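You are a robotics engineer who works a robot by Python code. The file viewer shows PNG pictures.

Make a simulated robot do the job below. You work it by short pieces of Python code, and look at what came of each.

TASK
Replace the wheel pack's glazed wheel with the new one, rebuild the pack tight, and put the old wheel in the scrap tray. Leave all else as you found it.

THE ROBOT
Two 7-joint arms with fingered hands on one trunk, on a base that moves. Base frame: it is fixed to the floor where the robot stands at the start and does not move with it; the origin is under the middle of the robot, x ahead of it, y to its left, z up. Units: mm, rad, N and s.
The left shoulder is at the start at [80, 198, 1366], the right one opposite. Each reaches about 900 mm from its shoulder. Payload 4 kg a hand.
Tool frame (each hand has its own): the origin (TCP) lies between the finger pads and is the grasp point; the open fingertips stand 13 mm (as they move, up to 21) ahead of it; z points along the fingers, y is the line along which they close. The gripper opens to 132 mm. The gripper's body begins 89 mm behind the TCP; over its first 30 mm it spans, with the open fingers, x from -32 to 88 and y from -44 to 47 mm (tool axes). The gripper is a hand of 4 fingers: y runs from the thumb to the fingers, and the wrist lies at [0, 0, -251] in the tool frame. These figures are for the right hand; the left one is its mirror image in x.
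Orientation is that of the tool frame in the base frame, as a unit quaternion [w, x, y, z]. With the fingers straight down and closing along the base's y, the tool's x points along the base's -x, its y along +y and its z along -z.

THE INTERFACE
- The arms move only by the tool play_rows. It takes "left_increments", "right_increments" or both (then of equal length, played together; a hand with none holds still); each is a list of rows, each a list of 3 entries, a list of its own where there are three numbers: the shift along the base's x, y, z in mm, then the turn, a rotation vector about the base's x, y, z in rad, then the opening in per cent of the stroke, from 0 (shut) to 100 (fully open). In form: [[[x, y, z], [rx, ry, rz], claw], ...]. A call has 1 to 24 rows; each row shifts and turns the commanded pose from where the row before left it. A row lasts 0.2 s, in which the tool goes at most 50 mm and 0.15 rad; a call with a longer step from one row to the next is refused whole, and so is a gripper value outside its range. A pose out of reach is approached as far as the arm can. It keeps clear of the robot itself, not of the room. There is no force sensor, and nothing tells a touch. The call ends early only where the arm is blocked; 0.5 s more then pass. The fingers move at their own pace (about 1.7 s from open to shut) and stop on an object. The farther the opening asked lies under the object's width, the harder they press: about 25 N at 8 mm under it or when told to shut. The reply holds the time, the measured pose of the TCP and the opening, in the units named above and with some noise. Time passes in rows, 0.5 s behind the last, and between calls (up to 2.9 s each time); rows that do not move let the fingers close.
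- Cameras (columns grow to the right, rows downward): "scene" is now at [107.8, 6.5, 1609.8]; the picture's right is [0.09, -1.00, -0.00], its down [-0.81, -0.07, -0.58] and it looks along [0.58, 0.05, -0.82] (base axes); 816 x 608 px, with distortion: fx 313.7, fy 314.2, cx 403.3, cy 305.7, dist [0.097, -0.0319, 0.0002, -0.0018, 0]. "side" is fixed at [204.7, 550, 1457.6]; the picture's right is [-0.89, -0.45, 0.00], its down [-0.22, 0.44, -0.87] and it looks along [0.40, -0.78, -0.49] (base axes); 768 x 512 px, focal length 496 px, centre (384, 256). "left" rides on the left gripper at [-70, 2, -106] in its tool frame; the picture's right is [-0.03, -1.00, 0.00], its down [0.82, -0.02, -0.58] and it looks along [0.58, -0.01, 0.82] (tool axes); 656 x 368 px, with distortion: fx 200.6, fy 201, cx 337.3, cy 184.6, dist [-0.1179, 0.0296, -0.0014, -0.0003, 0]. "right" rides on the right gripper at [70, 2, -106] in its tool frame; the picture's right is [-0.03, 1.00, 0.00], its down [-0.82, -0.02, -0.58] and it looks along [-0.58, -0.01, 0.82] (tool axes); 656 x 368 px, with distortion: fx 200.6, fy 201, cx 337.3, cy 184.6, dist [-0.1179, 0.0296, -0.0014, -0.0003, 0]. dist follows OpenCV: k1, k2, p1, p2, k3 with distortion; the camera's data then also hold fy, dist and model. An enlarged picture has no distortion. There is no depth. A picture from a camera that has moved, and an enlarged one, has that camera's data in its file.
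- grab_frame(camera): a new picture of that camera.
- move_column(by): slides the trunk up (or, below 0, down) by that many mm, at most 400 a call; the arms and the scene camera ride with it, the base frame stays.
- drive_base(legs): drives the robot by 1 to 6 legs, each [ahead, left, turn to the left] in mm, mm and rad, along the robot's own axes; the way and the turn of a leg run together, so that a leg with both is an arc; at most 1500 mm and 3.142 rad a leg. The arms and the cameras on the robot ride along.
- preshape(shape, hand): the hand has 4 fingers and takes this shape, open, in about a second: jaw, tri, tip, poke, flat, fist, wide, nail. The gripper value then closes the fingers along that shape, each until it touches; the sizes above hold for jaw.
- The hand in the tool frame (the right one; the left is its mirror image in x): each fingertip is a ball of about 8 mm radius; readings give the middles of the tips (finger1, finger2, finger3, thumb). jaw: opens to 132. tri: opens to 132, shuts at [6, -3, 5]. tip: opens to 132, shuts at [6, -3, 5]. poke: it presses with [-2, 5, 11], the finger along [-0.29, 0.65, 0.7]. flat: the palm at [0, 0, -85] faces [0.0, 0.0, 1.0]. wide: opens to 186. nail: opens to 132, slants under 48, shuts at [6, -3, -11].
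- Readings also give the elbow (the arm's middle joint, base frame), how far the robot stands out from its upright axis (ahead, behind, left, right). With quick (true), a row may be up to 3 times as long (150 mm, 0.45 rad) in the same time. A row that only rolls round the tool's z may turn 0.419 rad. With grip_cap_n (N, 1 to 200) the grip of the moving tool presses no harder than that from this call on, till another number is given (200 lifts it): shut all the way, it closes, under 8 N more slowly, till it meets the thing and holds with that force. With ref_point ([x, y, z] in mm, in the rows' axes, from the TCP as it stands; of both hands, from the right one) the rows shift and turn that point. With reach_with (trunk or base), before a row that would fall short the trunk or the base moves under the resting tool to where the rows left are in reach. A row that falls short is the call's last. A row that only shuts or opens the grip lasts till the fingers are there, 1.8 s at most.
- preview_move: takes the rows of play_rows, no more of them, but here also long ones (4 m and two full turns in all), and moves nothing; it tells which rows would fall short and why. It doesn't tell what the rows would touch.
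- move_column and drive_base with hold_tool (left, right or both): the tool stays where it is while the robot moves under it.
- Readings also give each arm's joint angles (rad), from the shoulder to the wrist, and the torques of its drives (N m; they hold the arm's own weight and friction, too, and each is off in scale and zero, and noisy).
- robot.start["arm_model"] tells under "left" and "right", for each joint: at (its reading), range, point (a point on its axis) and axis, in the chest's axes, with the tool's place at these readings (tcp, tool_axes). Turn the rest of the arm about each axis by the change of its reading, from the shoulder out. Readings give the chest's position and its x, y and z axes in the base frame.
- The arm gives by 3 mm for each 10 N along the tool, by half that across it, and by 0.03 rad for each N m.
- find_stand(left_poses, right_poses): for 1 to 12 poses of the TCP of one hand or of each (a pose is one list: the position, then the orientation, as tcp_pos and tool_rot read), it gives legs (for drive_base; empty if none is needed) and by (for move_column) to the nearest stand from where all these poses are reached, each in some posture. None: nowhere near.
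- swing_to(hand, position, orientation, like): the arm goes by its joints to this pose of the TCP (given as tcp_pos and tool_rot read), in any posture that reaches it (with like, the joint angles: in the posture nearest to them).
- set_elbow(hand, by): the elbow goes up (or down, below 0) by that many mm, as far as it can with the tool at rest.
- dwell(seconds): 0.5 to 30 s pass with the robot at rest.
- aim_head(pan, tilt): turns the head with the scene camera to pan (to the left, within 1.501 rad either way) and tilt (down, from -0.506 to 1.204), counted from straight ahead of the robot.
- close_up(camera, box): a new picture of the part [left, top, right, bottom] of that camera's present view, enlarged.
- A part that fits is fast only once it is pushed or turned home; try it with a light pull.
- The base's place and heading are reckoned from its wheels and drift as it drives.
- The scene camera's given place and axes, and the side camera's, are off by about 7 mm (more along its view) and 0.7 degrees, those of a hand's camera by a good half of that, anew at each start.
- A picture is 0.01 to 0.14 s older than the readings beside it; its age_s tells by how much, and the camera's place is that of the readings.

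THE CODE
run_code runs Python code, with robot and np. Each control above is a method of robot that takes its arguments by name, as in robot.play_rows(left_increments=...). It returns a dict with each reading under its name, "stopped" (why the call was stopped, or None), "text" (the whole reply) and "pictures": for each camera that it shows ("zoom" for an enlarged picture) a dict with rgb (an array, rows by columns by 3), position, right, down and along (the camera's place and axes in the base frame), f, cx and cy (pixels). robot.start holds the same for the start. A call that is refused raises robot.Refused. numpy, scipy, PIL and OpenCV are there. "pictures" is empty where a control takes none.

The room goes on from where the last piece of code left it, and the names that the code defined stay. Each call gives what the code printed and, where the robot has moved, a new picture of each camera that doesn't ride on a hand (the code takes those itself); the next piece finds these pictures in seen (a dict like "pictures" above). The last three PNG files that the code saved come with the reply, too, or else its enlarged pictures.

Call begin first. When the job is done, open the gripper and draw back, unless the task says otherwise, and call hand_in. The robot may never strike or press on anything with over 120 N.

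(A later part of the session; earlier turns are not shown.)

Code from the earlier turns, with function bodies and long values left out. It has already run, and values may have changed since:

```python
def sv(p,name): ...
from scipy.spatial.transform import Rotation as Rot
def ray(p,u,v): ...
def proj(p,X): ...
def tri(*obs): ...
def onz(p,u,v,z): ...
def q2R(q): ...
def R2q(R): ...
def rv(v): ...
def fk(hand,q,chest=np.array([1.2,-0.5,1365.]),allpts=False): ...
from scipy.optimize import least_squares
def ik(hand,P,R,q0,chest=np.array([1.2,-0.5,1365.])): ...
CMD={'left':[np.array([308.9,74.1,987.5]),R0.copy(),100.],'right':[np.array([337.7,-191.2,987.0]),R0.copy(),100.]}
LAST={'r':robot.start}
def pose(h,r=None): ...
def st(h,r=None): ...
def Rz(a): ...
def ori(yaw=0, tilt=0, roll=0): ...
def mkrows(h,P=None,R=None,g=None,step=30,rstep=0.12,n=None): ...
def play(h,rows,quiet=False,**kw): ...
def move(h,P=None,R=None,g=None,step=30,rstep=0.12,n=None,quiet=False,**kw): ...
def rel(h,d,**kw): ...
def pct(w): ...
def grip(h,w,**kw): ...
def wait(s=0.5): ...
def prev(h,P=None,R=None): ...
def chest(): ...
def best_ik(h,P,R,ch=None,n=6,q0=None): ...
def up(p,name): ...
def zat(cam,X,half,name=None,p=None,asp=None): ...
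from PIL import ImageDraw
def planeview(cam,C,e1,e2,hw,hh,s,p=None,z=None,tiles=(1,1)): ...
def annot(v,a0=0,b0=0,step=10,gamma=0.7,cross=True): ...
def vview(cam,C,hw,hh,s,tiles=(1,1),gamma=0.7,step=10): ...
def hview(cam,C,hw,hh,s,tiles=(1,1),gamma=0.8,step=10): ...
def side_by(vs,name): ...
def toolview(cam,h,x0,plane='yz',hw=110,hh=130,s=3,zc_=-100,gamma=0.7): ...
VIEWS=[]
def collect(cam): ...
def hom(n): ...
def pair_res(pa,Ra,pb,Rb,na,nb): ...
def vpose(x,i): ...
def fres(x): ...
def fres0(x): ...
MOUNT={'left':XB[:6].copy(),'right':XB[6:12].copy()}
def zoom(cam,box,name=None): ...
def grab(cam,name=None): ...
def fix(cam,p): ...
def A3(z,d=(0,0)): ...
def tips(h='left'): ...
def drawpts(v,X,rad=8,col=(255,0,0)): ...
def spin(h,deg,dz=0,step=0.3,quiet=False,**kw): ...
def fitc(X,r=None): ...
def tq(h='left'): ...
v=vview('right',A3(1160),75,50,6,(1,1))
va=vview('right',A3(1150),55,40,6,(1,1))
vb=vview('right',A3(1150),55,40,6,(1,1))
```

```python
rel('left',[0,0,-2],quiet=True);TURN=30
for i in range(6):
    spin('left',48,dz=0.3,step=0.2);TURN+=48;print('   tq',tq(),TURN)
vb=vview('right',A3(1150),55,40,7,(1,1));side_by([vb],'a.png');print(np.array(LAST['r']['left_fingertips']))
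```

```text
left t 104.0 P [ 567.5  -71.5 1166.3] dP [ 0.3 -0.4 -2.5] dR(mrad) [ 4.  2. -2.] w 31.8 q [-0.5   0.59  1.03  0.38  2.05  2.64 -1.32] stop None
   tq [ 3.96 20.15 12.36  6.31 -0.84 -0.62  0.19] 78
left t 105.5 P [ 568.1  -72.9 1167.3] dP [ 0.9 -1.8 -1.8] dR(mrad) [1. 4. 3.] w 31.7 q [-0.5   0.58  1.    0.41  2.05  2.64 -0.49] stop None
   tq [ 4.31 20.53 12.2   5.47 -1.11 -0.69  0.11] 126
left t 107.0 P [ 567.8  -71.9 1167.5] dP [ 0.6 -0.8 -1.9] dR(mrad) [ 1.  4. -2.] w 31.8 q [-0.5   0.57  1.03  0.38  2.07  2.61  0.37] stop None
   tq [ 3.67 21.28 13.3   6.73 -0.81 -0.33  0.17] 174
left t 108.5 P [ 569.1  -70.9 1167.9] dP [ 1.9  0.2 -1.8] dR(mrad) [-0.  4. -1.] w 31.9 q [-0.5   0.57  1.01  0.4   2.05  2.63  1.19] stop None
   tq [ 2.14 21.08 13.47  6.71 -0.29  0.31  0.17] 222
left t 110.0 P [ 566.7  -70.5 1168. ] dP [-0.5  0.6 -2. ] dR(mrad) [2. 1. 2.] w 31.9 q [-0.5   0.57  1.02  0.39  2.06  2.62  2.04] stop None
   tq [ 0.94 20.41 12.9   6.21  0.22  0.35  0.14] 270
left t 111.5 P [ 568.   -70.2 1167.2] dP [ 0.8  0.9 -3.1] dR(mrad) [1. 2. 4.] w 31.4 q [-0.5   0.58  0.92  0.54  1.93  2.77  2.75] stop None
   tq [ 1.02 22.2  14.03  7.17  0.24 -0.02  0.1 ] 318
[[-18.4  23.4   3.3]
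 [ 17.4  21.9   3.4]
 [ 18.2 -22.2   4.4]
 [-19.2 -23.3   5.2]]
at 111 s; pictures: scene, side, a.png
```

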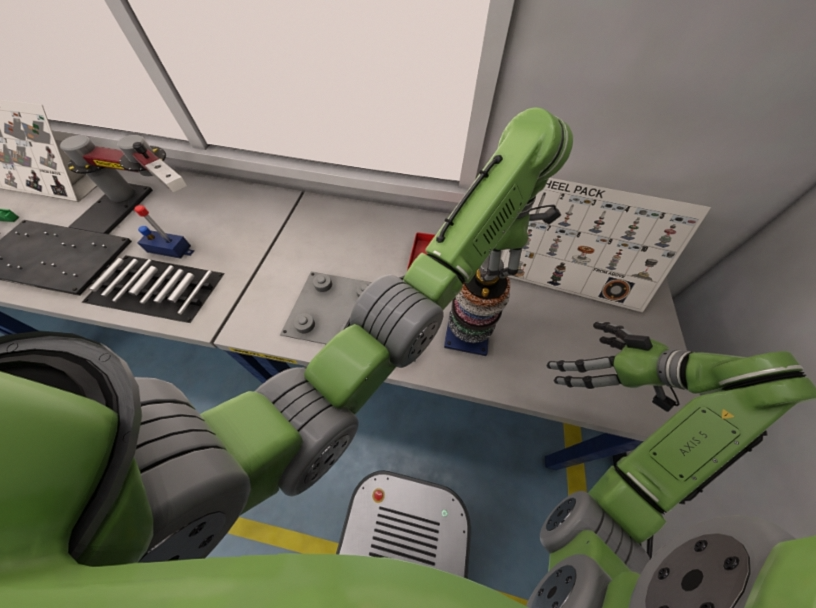

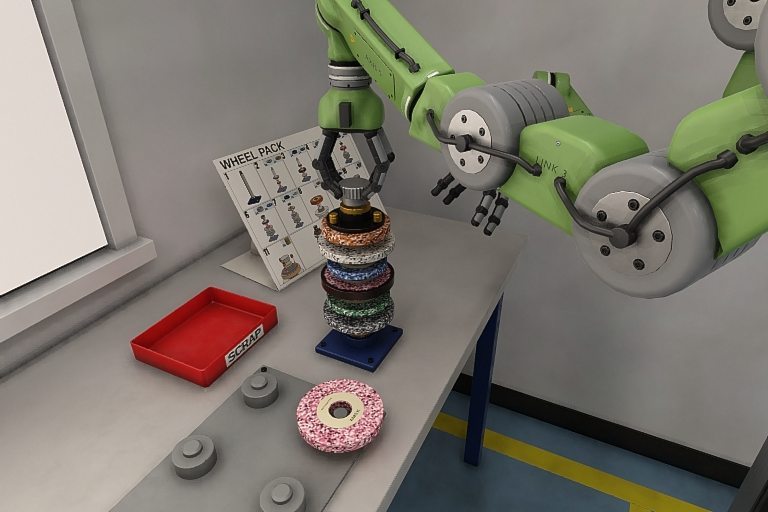

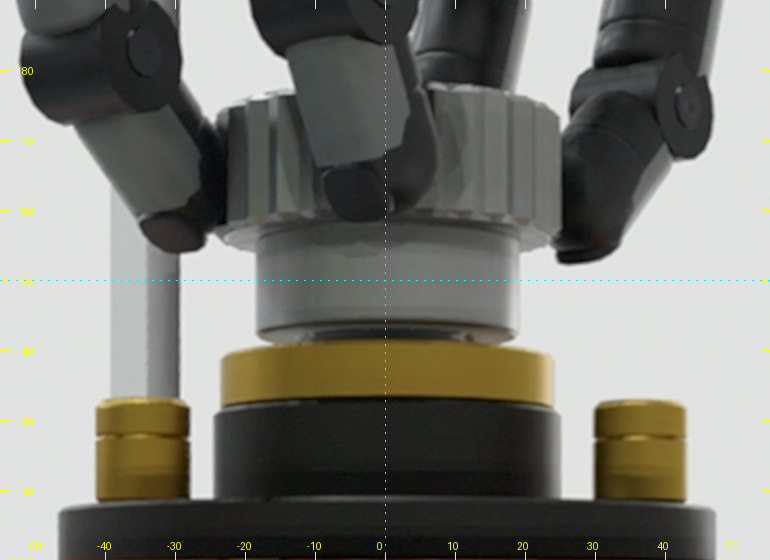

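```python
def yaw_now(h='left'):
    x=CMD[h][1][:,0];return np.degrees(np.arctan2(x[1],x[0]))
def unscrew_cycle():
    global TURN
    rel('left',[0,0,-2],quiet=True)
    grip('left',62,quiet=True);spin('left',-300,step=0.4,quiet=True)
    grip('left',0,grip_cap_n=15,quiet=True);wait();st('left')
    rel('left',[0,0,2.5],quiet=True)
    for i in range(5):
        spin('left',60,dz=0.42,step=0.25);TURN+=60;print('   tq',tq(),TURN)
unscrew_cycle()
vb=vview('right',A3(1150),55,40,7,(1,1));side_by([vb],'a.png');print(np.array(LAST['r']['left_fingertips']))
```

```text
left t 120.3 P [ 566.2  -72.4 1167.5] dP [-1.  -1.3 -0.8] dR(mrad) [-2.  2. -1.] w 32.7 q [-0.5   0.59  1.15  0.19  2.17  2.49 -2.25] stop None
left t 122.3 P [ 566.7  -73.2 1169.1] dP [-0.5  -2.1  -2.12] dR(mrad) [ 3. -3. -4.] w 32.3 q [-0.51  0.58  1.06  0.36  2.05  2.63 -1.32] stop None
   tq [ 3.77 20.39 12.11  6.11 -1.03 -0.57  0.2 ] 378
left t 123.6 P [ 567.7  -73.  1169.6] dP [ 0.5  -1.9  -2.04] dR(mrad) [ 0. -3. -3.] w 32.2 q [-0.5   0.57  1.02  0.41  2.04  2.65 -0.28] stop None
   tq [ 2.98 21.43 13.05  6.   -0.48  0.24  0.14] 438
left t 124.9 P [ 568.1  -70.9 1168.2] dP [ 0.9   0.2  -3.86] dR(mrad) [ 6. -3. -3.] w 31.7 q [-0.5   0.58  1.03  0.38  2.04  2.63  0.77] stop None
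   tq [ 2.1  20.5  12.35  5.95 -0.05  0.51  0.16] 498
left t 126.4 P [ 568.4  -70.6 1170.5] dP [ 1.2   0.5  -1.98] dR(mrad) [1. 3. 1.] w 31.4 q [-0.5   0.59  1.03  0.38  2.04  2.65  1.81] stop None
   tq [-0.29 22.11 13.42  7.16  0.67  0.37  0.19] 558
left t 127.8 P [ 567.3  -70.6 1170.1] dP [ 0.1  0.5 -2.8] dR(mrad) [ 2. -1. -0.] w 31.4 q [-0.5   0.58  0.96  0.48  1.97  2.72  2.79] stop None
   tq [ 1.95 23.5  13.85  6.99  0.08 -0.17  0.08] 618
[[-18.2  24.8   4.4]
 [ 18.6  22.4   4.3]
 [ 18.  -20.5   5.6]
 [-18.6 -23.    4.5]]
at 128 s; pictures: scene, side, a.png
```

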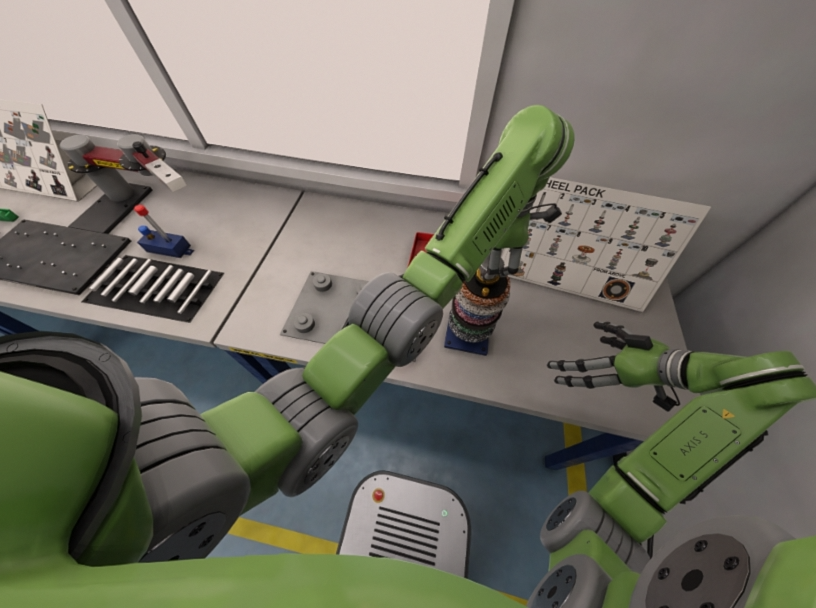

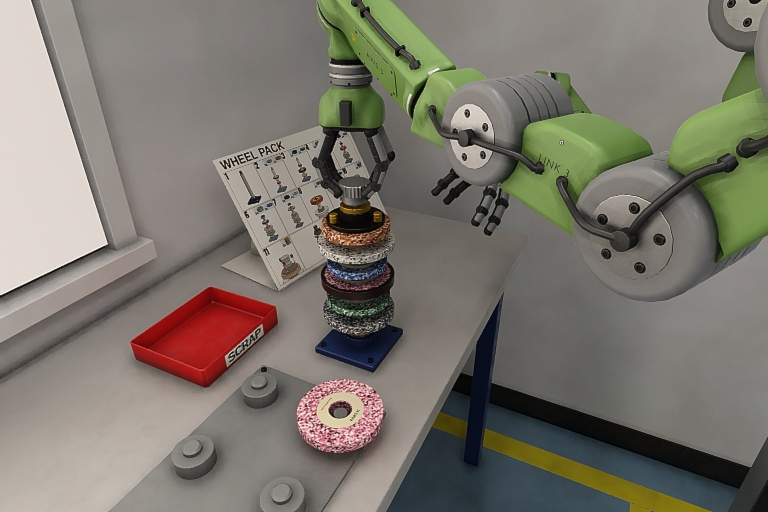

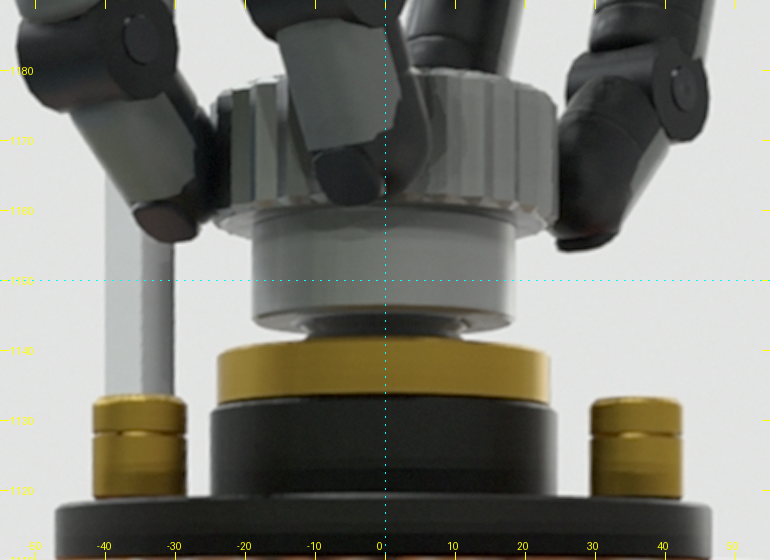

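```python
unscrew_cycle()
vb=vview('right',A3(1150),55,40,7,(1,1));side_by([vb],'a.png');print(np.array(LAST['r']['left_fingertips']))
```

```text
left t 135.3 P [ 566.9  -70.7 1169.9] dP [-0.3  0.4 -1. ] dR(mrad) [ 2. -2.  1.] w 33.5 q [-0.5   0.6   1.15  0.19  2.15  2.5  -2.26] stop None
left t 137.3 P [ 566.6  -71.3 1171.2] dP [-0.6  -0.2  -2.62] dR(mrad) [5. 2. 1.] w 33.5 q [-0.51  0.58  1.04  0.37  2.04  2.64 -1.32] stop None
   tq [ 3.82 23.13 13.94  6.95 -1.15 -1.02  0.12] 678
left t 138.6 P [ 567.4  -73.5 1170.9] dP [ 0.2  -2.4  -3.34] dR(mrad) [ 5.  6. -0.] w 33.0 q [-0.5   0.59  1.02  0.39  2.02  2.67 -0.3 ] stop None
   tq [ 4.2  21.88 14.09  6.93 -1.31 -0.59  0.14] 738
left t 140.0 P [ 570.3  -71.6 1171.7] dP [ 3.1  -0.5  -2.96] dR(mrad) [-8.  5.  5.] w 32.3 q [-0.5   0.59  1.04  0.37  2.04  2.66  0.76] stop None
   tq [ 1.73 20.5  13.18  6.13 -0.05  0.7   0.15] 798
left t 141.6 P [ 569.6  -70.1 1173.5] dP [ 2.4   1.   -1.58] dR(mrad) [-3.  1.  0.] w 31.8 q [-0.5   0.57  1.04  0.39  2.05  2.63  1.82] stop None
   tq [ 0.49 21.6  13.25  6.24  0.61  0.89  0.09] 858
left t 142.9 P [ 567.5  -69.6 1173.4] dP [ 0.3  1.5 -2.1] dR(mrad) [ 4.  5. -0.] w 31.7 q [-0.5   0.59  0.95  0.5   1.93  2.76  2.75] stop None
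   tq [ 0.18 27.94 17.52  9.81  0.57  0.25  0.15] 918
[[-16.9  24.3   5.3]
 [ 18.1  20.5   4.8]
 [ 18.5 -22.4   6.3]
 [-19.4 -25.1   4.9]]
at 143 s; pictures: scene, side, a.png
```

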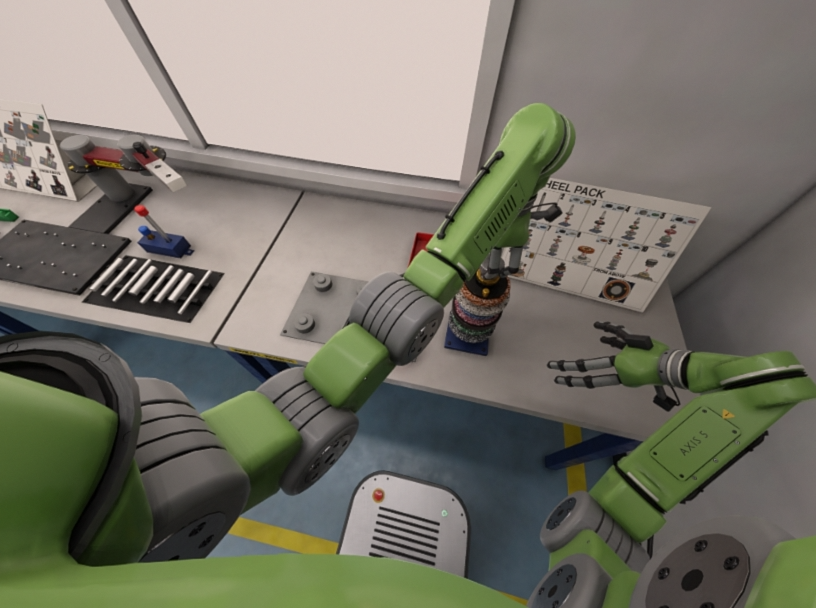

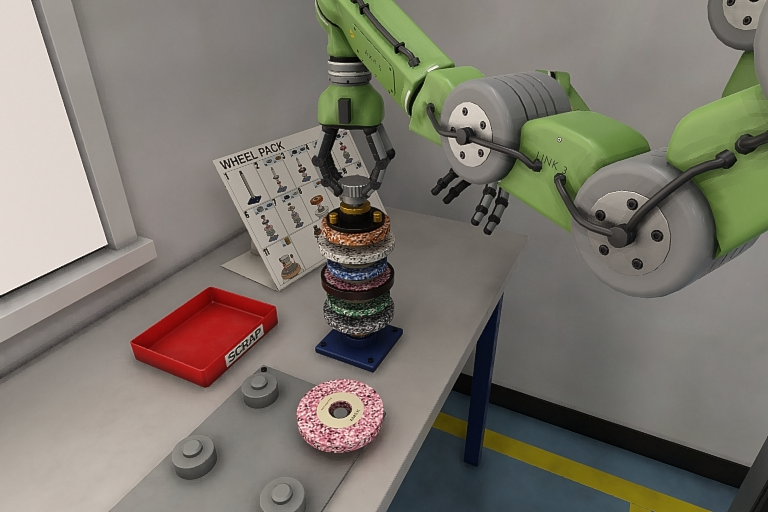

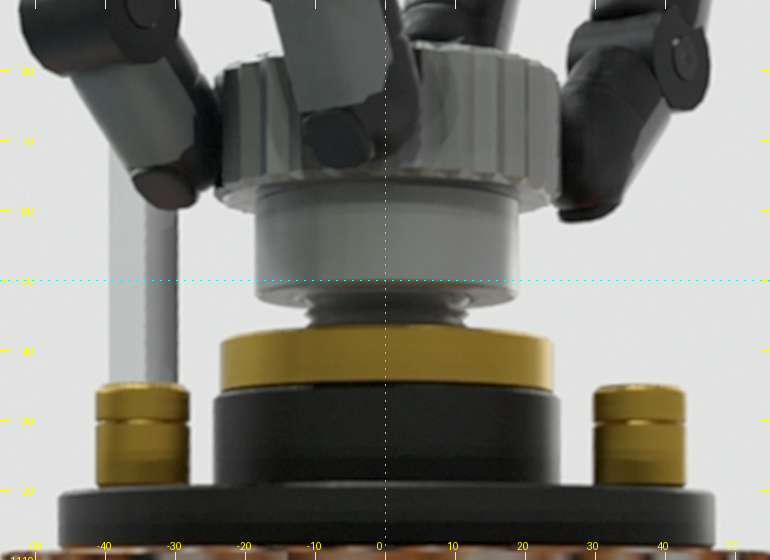

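```python
rel('left',[0,0,-0.8],quiet=True)
unscrew_cycle()
vb=vview('right',A3(1150),55,40,7,(1,1));side_by([vb],'a.png');print(np.array(LAST['r']['left_fingertips']))
```

```text
left t 151.7 P [ 567.   -70.  1169.9] dP [-0.2  1.1 -2.8] dR(mrad) [4. 2. 3.] w 34.5 q [-0.5   0.6   1.14  0.19  2.15  2.51 -2.26] stop None
left t 153.8 P [ 565.3  -72.4 1171.1] dP [-1.9  -1.3  -4.52] dR(mrad) [5. 4. 1.] w 33.3 q [-0.51  0.6   1.02  0.37  2.03  2.65 -1.33] stop None
   tq [ 2.14 22.21 13.37  7.25 -0.51 -0.82  0.13] 978
left t 155.3 P [ 567.2  -73.3 1172.7] dP [-0.   -2.2  -3.34] dR(mrad) [ 1.  4. -0.] w 33.2 q [-0.5   0.59  1.01  0.4   2.01  2.69 -0.32] stop None
   tq [ 3.33 20.99 12.79  6.54 -0.72 -0.54  0.19] 1038
left t 156.8 P [ 568.1  -72.  1171.6] dP [ 0.9  -0.9  -4.86] dR(mrad) [-6.  5.  1.] w 32.9 q [-0.5   0.58  1.02  0.4   2.04  2.65  0.76] stop None
   tq [ 2.15 21.01 12.87  5.62 -0.23  0.54  0.13] 1098
left t 158.3 P [ 568.1  -70.9 1172.4] dP [ 0.9   0.2  -4.48] dR(mrad) [1. 3. 3.] w 32.4 q [-0.5   0.58  1.04  0.37  2.06  2.62  1.83] stop None
   tq [ 0.04 22.49 13.54  6.81  0.62  0.9   0.17] 1158
left t 159.8 P [ 567.7  -69.5 1174. ] dP [ 0.5  1.6 -3.3] dR(mrad) [-4.  1.  4.] w 32.6 q [-0.5   0.58  0.96  0.49  1.96  2.74  2.78] stop None
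   tq [-0.3  23.8  14.03  7.13  0.83  0.6   0.15] 1218
[[-18.   22.8   5.4]
 [ 18.   20.9   5.2]
 [ 17.4 -22.6   5.5]
 [-18.8 -24.7   5.2]]
at 160 s; pictures: scene, side, a.png
```

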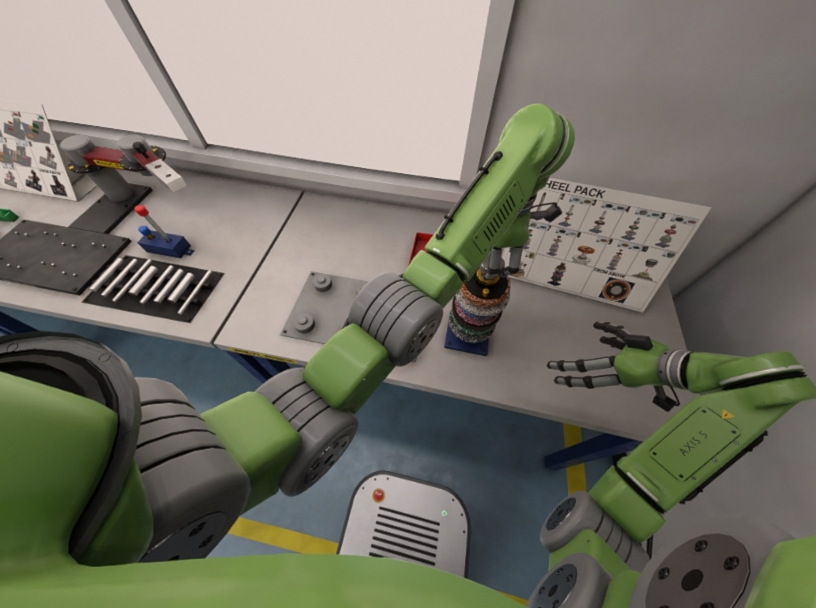

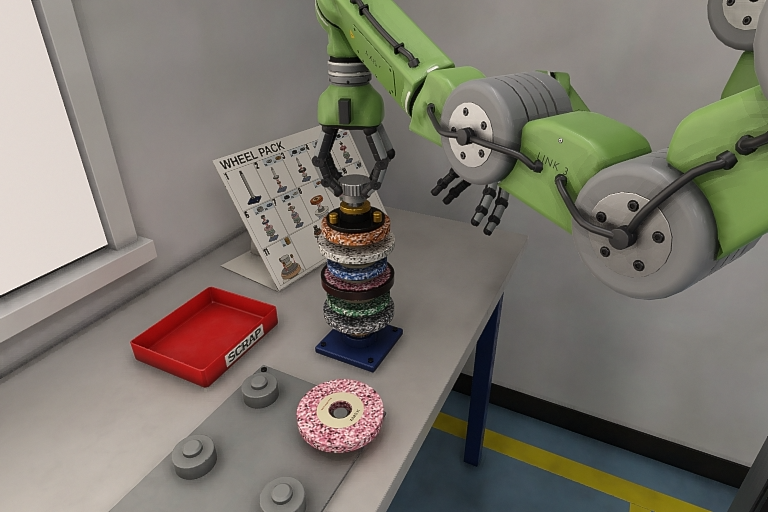

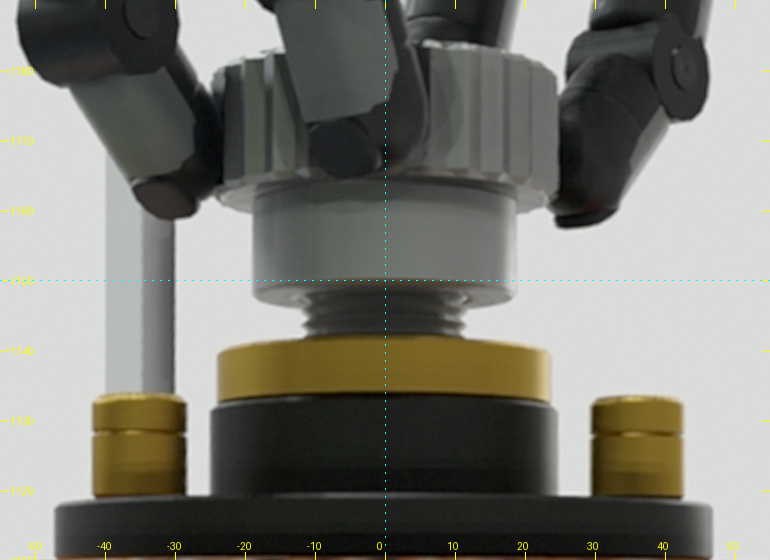

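```python
rel('left',[0,0,1.0],quiet=True)
unscrew_cycle()
vb=vview('right',A3(1150),55,40,7,(1,1));side_by([vb],'a.png');print(np.array(LAST['r']['left_fingertips']))
```

```text
left t 169.1 P [ 566.2  -71.  1174.6] dP [-1.   0.1 -1.7] dR(mrad) [-1. -6. -3.] w 32.2 q [-0.5   0.59  1.15  0.21  2.14  2.52 -2.28] stop None
left t 171.0 P [ 566.9  -71.7 1175.8] dP [-0.3  -0.6  -3.42] dR(mrad) [5. 2. 1.] w 31.7 q [-0.51  0.59  1.04  0.38  2.    2.68 -1.36] stop None
   tq [ 2.75 25.1  15.56  8.33 -0.73 -0.61  0.19] 1278
left t 172.3 P [ 567.4  -72.4 1175.9] dP [ 0.2  -1.3  -3.74] dR(mrad) [5. 4. 2.] w 31.6 q [-0.51  0.59  1.03  0.37  2.02  2.66 -0.29] stop None
   tq [ 2.83 24.7  15.38  7.89 -0.55 -0.04  0.15] 1338
left t 173.7 P [ 569.2  -71.6 1177.2] dP [ 2.   -0.5  -2.86] dR(mrad) [0. 2. 1.] w 30.7 q [-0.5   0.59  1.    0.43  1.99  2.71  0.71] stop None
   tq [ 2.82 24.52 15.17  7.86 -0.59 -0.18  0.13] 1398
left t 175.2 P [ 568.   -69.5 1182.5] dP [0.8  1.6  2.02] dR(mrad) [-1.  2. -2.] w 30.9 q [-0.5   0.6   1.06  0.34  2.05  2.64  1.81] stop None
   tq [ 1.04 19.51 11.5   5.94  0.25  0.09  0.09] 1458
left t 177.4 P [ 566.9  -72.1 1182.8] dP [-0.3 -1.   1.9] dR(mrad) [ 2.  6. -0.] w 30.9 q [-0.51  0.6   0.97  0.47  1.92  2.78  2.74] stop None
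   tq [ 1.52 19.36 11.28  5.76  0.33 -0.09  0.13] 1518
[[-17.9  24.1   4.9]
 [ 18.3  22.2   4.9]
 [ 17.8 -22.2   4.9]
 [-19.  -23.5   4.8]]
at 177 s; pictures: scene, side, a.png
```

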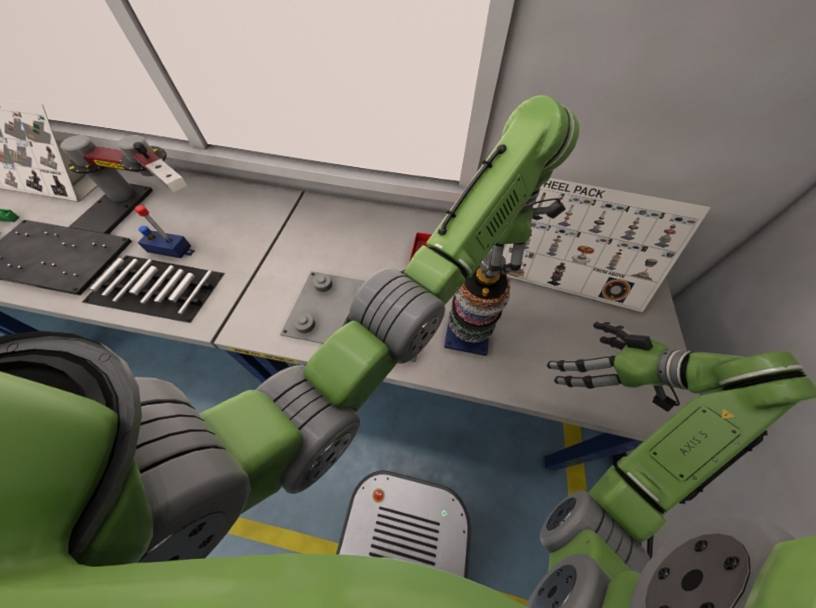

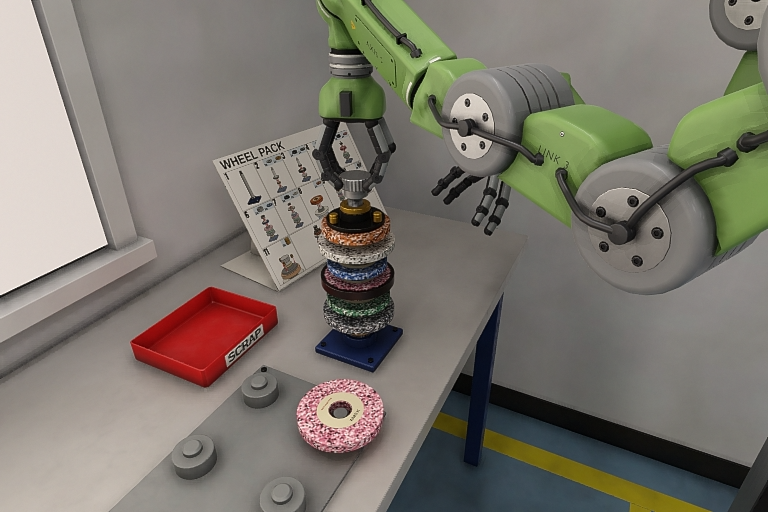

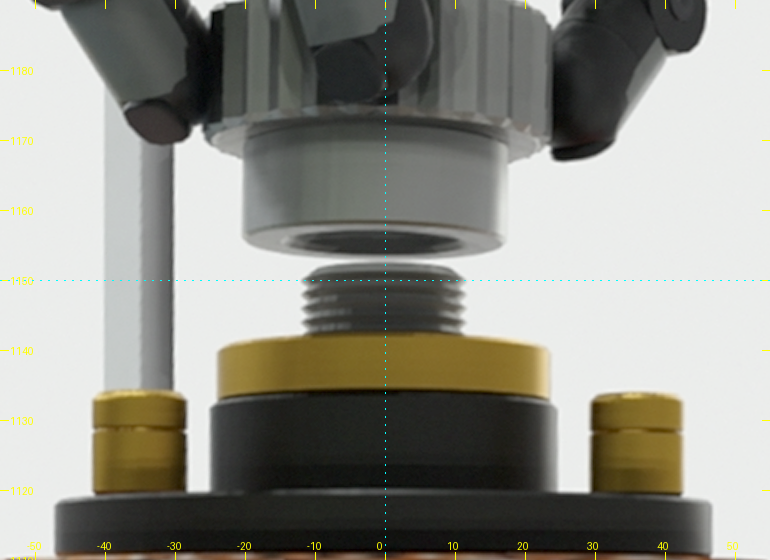

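```python
print(yaw_now())
grip('left',0,grip_cap_n=20,quiet=True)
move('left',A3(1205),step=10)
spin('left',-yaw_now(),step=0.25)
for P,o in (([600,110,1190],ori(0,0,180)),([560,300,1080],ori(0,0,180)),([520,525,960],ori(0,0,180))):
    t=prev('left',P,o)
    if not t.startswith('every'): print(t);break
    move('left',P,o,step=25)
wait()
v=hview('left',[520,525,858],110,110,3,gamma=1);v['im'].save('a.png');print(v['pos']);grab('left','b.png')
```

```text
107.99999999999929
left t 178.9 P [ 567.5  -70.3 1203.2] dP [ 0.3  0.8 -1.8] dR(mrad) [ 2.  6. -0.] w 31.1 q [-0.5   0.66  1.02  0.37  1.88  2.83  2.69] stop None
left t 181.1 P [ 566.7  -71.8 1203.8] dP [-0.5 -0.7 -1.2] dR(mrad) [ 2.  4. -2.] w 31.1 q [-0.5   0.68  1.15  0.16  2.06  2.62  0.99] stop None
left t 183.8 P [ 598.7  111.1 1191.3] dP [-1.3  1.1  1.3] dR(mrad) [-0.  2. -0.] w 31.1 q [-0.17  0.47  1.35  0.17  2.04  2.65  0.63] stop None
left t 186.7 P [ 559.7  299.4 1081.8] dP [-0.3 -0.6  1.8] dR(mrad) [-0.  2. -0.] w 31.1 q [0.21 0.09 1.36 0.43 2.22 2.42 0.44] stop None
left t 189.5 P [520.9 524.2 961.9] dP [ 0.9 -0.8  1.9] dR(mrad) [-2.  2. -0.] w 31.0 q [0.64 0.44 0.76 0.37 2.52 1.92 0.31] stop None
[ 450.73  525.37 1071.02]
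at 190 s; pictures: scene, side, a.png, b.png
```

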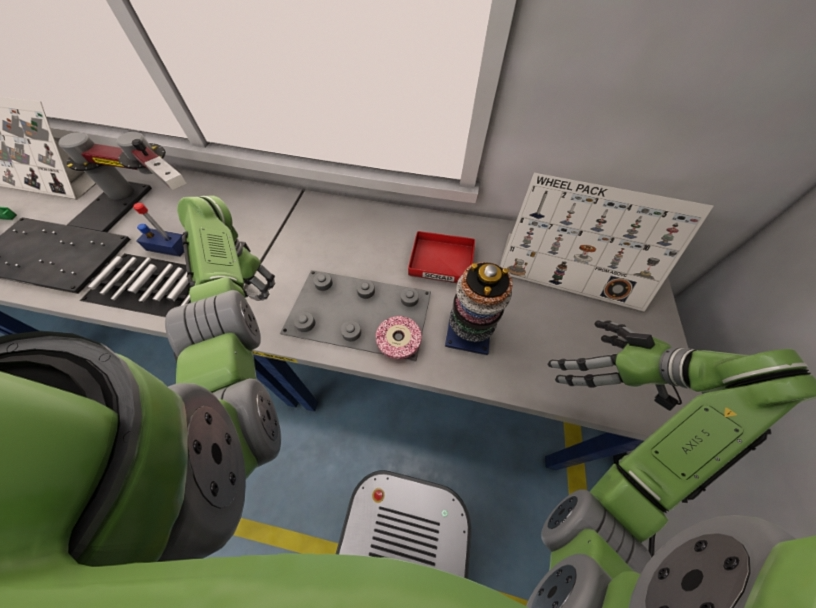

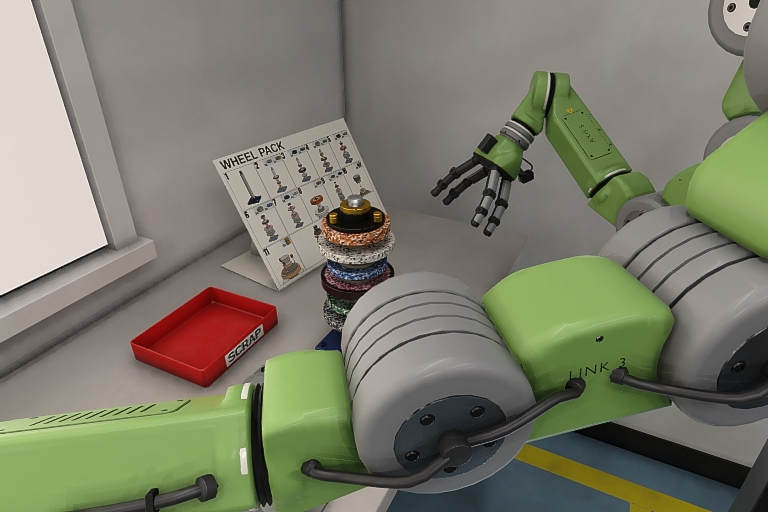

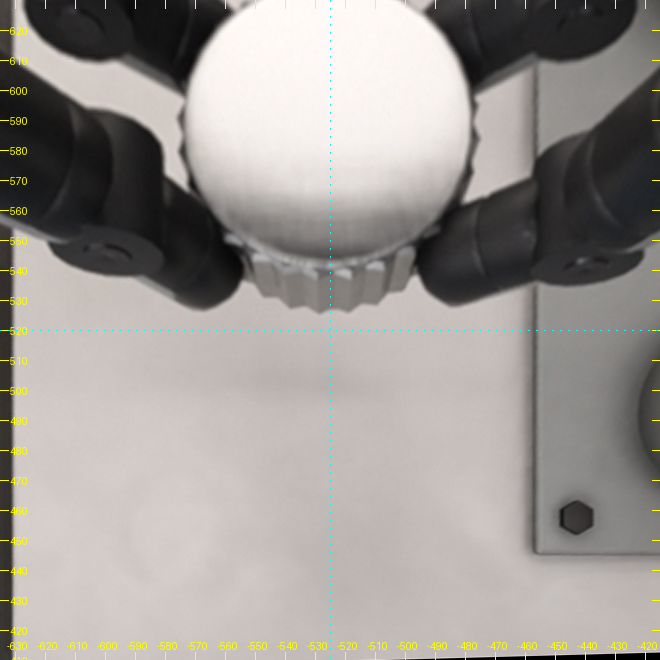

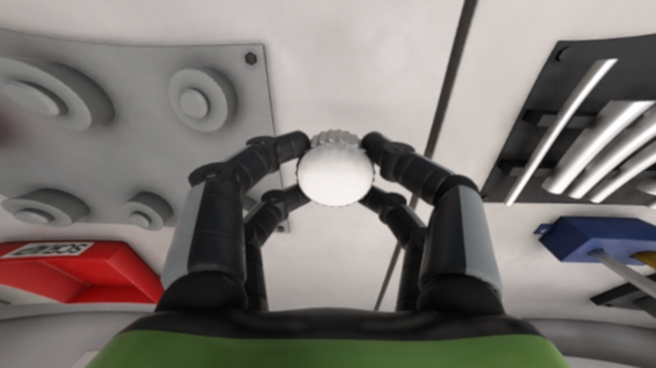

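```python
def lower(h,zmin,step=1.5,thr=2.5,verbose=True):
    # go down in small steps; stop when the arm lags its command
    base=None;hist=[]
    while CMD[h][0][2]>zmin+1e-6:
        rel(h,[0,0,-min(step,CMD[h][0][2]-zmin)],quiet=True);P,R=pose(h);d=P-CMD[h][0]
        if verbose: print('  cmd z %.1f'%CMD[h][0][2],'P',P,'dz %.1f'%d[2],'dR',np.round(1000*Rot.from_matrix(R@CMD[h][1].T).as_rotvec()),'tq',tq(h))
        hist.append(d[2])
        if len(hist)>2 and d[2]-np.mean(hist[:3])>thr: return True
    return False
move('left',[520,540,900],step=15)
lower('left',876)
```

```text
left t 191.6 P [519.8 540.7 901. ] dP [-0.2  0.7  1. ] dR(mrad) [-2.  2. -0.] w 31.0 q [0.66 0.61 0.46 0.34 2.63 1.69 0.39] stop None
  cmd z 898.5 P [520.6 540.8 898.8] dz 0.3 dR [-2.  2. -0.] tq [ 1.   19.64 11.79  5.92  0.19 -0.01  0.09]
  cmd z 897.0 P [520.4 541.2 899.2] dz 2.2 dR [-0.  2. -0.] tq [ 0.99 19.91 11.46  5.85  0.2  -0.02  0.11]
  cmd z 895.5 P [519.7 540.6 898.9] dz 3.4 dR [-0.  2. -0.] tq [ 0.73 20.72 11.5   5.51  0.26 -0.1   0.14]
  cmd z 894.0 P [520.7 540.9 895.6] dz 1.6 dR [-0.  4. -0.] tq [ 1.07 19.76 11.8   6.05  0.28 -0.1   0.13]
  cmd z 892.5 P [519.5 540.9 895.1] dz 2.6 dR [-0.  4. -0.] tq [ 0.86 19.87 11.79  5.86  0.25 -0.04  0.1 ]
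  cmd z 891.0 P [521.3 539.4 892. ] dz 1.0 dR [-2.  2.  2.] tq [ 0.76 20.16 11.39  5.46  0.23 -0.05  0.13]
  cmd z 889.5 P [519.5 538.1 891.4] dz 1.9 dR [-2.  2. -0.] tq [ 0.89 20.49 11.36  5.51  0.24 -0.06  0.12]
  cmd z 888.0 P [519.7 539.2 889.4] dz 1.4 dR [-2.  4. -0.] tq [ 0.93 20.04 11.72  5.76  0.24 -0.08  0.1 ]
  cmd z 886.5 P [520.2 540.4 888.4] dz 1.9 dR [-2.  4. -0.] tq [ 1.11 20.54 11.49  5.52  0.29 -0.08  0.11]
  cmd z 885.0 P [520.  540.5 888.3] dz 3.3 dR [-0.  0. -0.] tq [ 0.99 17.9  10.18  4.95  0.2   0.14  0.09]
  cmd z 883.5 P [520.  540.5 888.1] dz 4.6 dR [-0.  0. -0.] tq [ 1.08 17.36  8.98  3.86  0.37 -0.03  0.14]
at 198 s; pictures: scene, side
```

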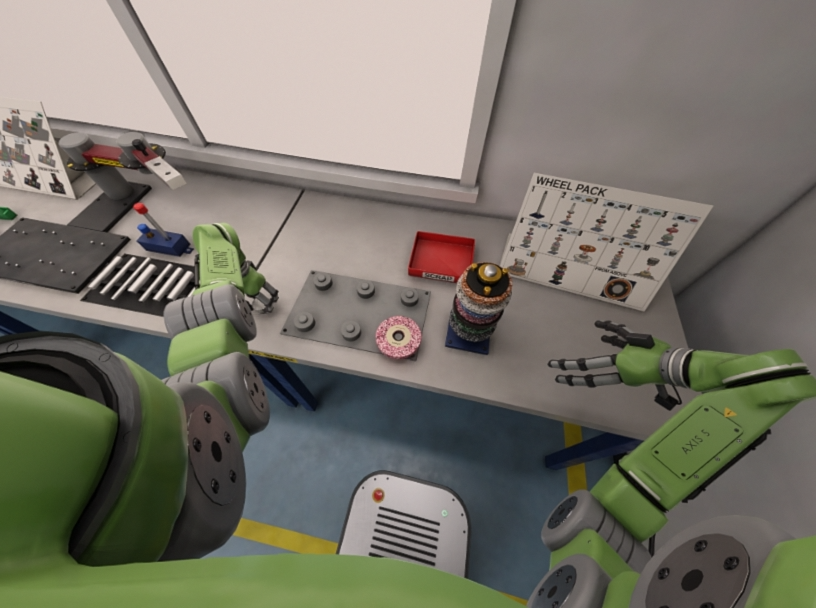

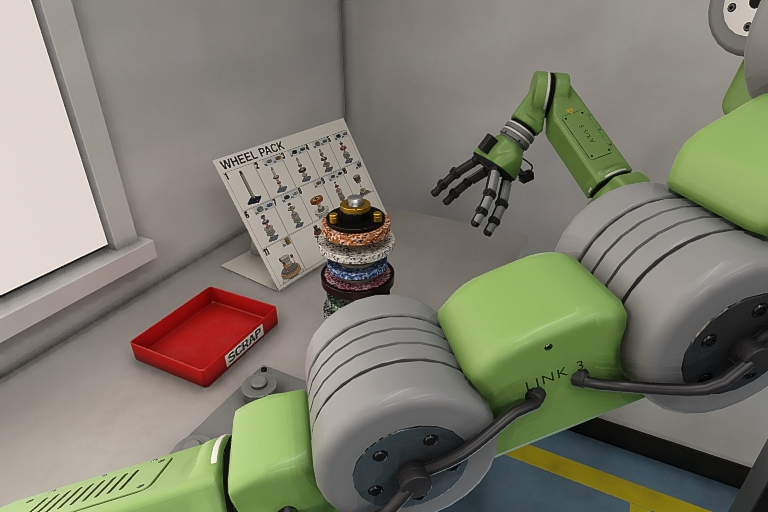

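```python
rel('left',[0,0,2.5],quiet=True);grip('left',65);NUT=np.array([520,540.5,888.3])
move('left',[520,540,960],step=15);wait()
v=hview('left',[520,540,894],50,50,5,gamma=1);print(v['pos'])
move('left',[560,300,1080]);move('left',[600,110,1190]);move('left',A3(1200),ori(-45,0,180),g=100);wait()
v2=hview('left',A3(1140.5),70,70,6,gamma=0.8);print(v2['pos']);side_by([v,v2],'a.png')
vb=vview('right',A3(1120),75,50,7,(1,2));vb['im'].save('b.png')
```

```text
left t 199.5 P [518.2 540.4 887.2] dP [-1.8  0.4  1.2] dR(mrad) [-0.  2. -0.] w 64.7 q [0.66 0.65 0.38 0.33 2.65 1.63 0.42] stop None
left t 201.1 P [520.2 539.6 961.4] dP [ 0.2 -0.4  1.4] dR(mrad) [-0.  2. -0.] w 64.7 q [0.66 0.51 0.68 0.37 2.54 1.89 0.3 ] stop None
[ 448.63  541.77 1073.62]
left t 204.6 P [ 559.8  301.  1081.6] dP [-0.2  1.   1.6] dR(mrad) [-0.  4. -0.] w 64.7 q [0.21 0.1  1.28 0.52 2.2  2.45 0.41] stop None
left t 207.4 P [ 601.5  111.7 1191.5] dP [1.5 1.7 1.5] dR(mrad) [ 2.  2. -0.] w 64.7 q [-0.16  0.47  1.28  0.28  1.95  2.75  0.55] stop None
left t 209.3 P [ 568.1  -71.3 1202.4] dP [ 0.9 -0.2  2.4] dR(mrad) [ 3.  1. -0.] w 131.8 q [-0.5   0.67  1.12  0.2   2.05  2.63  0.2 ] stop None
[ 518.    -20.79 1311.31]
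at 210 s; pictures: scene, side, a.png, b.png
```

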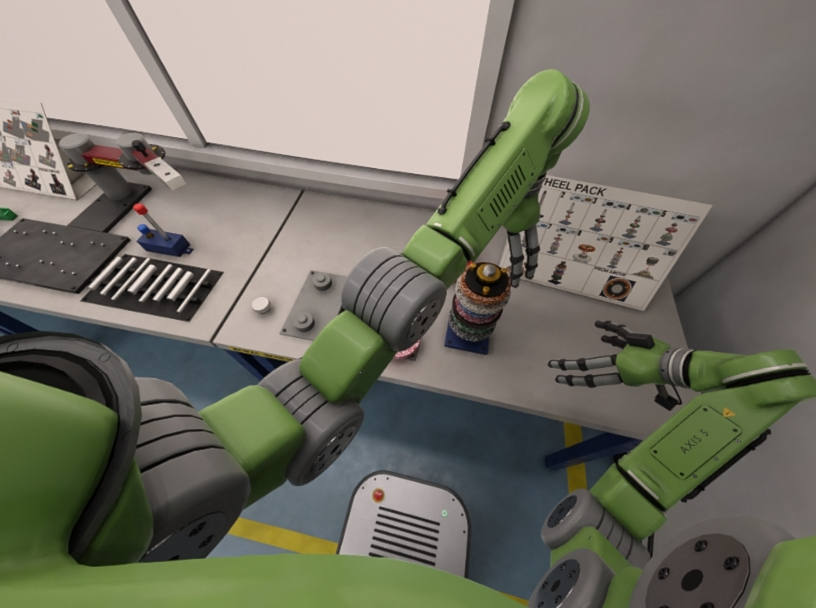

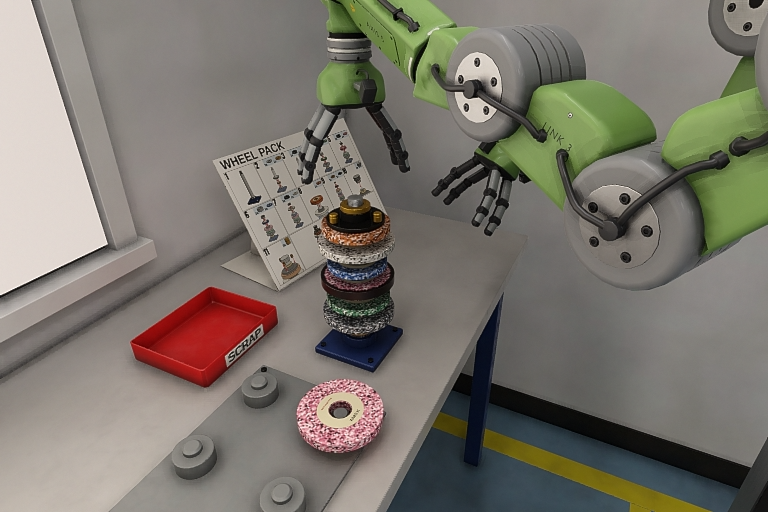

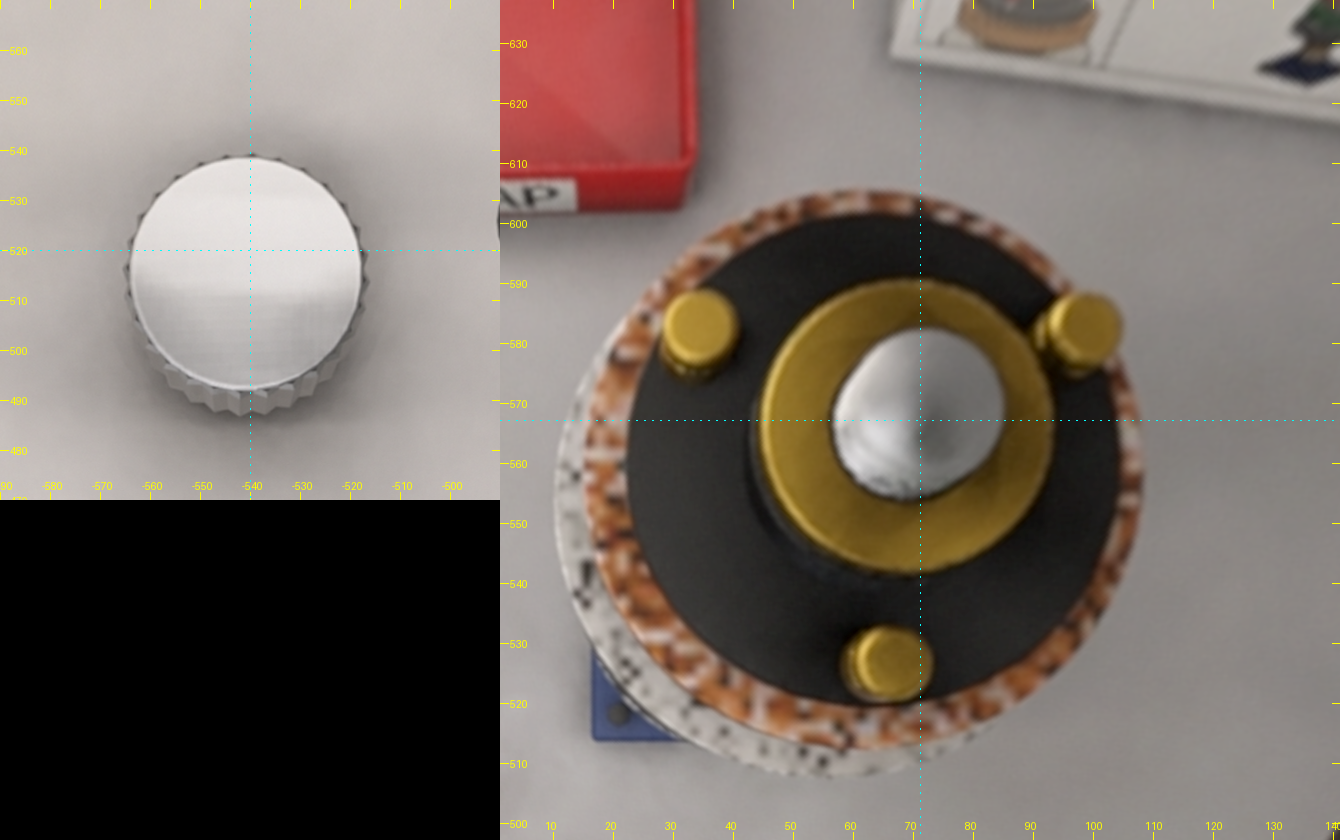

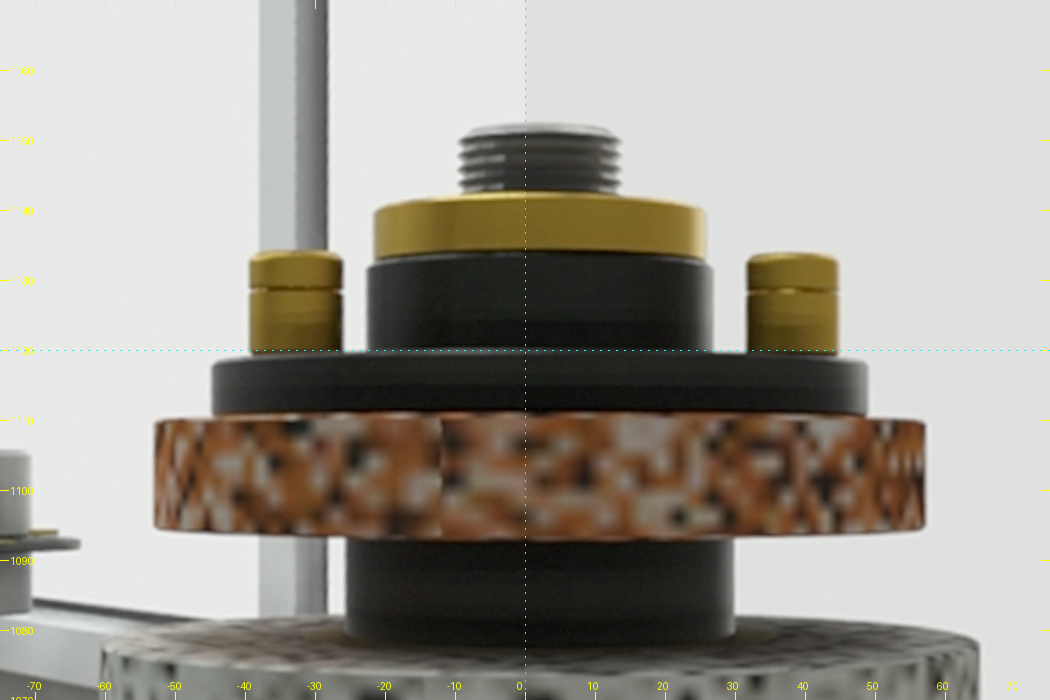

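```python
vs=vview('side',A3(1040),90,140,3.6,(3,1),gamma=0.8);vs['im'].save('a.png');print(vs['e1'],vs['D'])
move('left',A3(1107),step=15);wait();st('left');print(tq())
grip('left',0,grip_cap_n=10);wait();st('left');print(np.array(LAST['r']['left_fingertips']));print(fitc(tips()),tq())
vb=vview('right',A3(1120),85,50,6,(1,2));drawpts(vb,tips());vb['im'].save('b.png')
```

```text
[-0.86 -0.5   0.  ] 719.1463411573475
left t 211.7 P [ 568.6  -71.2 1107.4] dP [ 1.4 -0.1  0.4] dR(mrad) [3. 1. 1.] w 131.8 q [-0.5   0.52  0.93  0.45  2.2   2.44  0.35] stop None
left t 212.2 P [ 568.2  -71.2 1106.5] dP [ 1.  -0.1 -0.5] dR(mrad) [ 3.  1. -0.] w 131.8 q [-0.5   0.52  0.93  0.45  2.2   2.44  0.35] stop None
[ 0.87 18.19 10.8   5.07  0.2   0.    0.1 ]
left t 214.3 P [ 567.9  -71.7 1106.7] dP [ 0.7 -0.6 -0.3] dR(mrad) [ 3.  1. -0.] w 101.1 q [-0.5   0.52  0.93  0.45  2.2   2.44  0.35] stop None
left t 214.8 P [ 568.1  -71.5 1106.9] dP [ 0.9 -0.4 -0.1] dR(mrad) [ 3.  1. -0.] w 99.8 q [-0.5   0.52  0.93  0.45  2.2   2.44  0.35] stop None
[[-18.   57.8   6.2]
 [ 17.4  58.7   5.9]
 [ 18.3 -56.1   5. ]
 [-18.8 -56.    6.2]]
(array([567.76, -72.52,  59.96]), array([-0.19,  0.19, -0.18,  0.19])) [ 1.24 17.78 10.44  4.85  0.02 -0.15  0.12]
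at 215 s; pictures: scene, side, a.png, b.png
```

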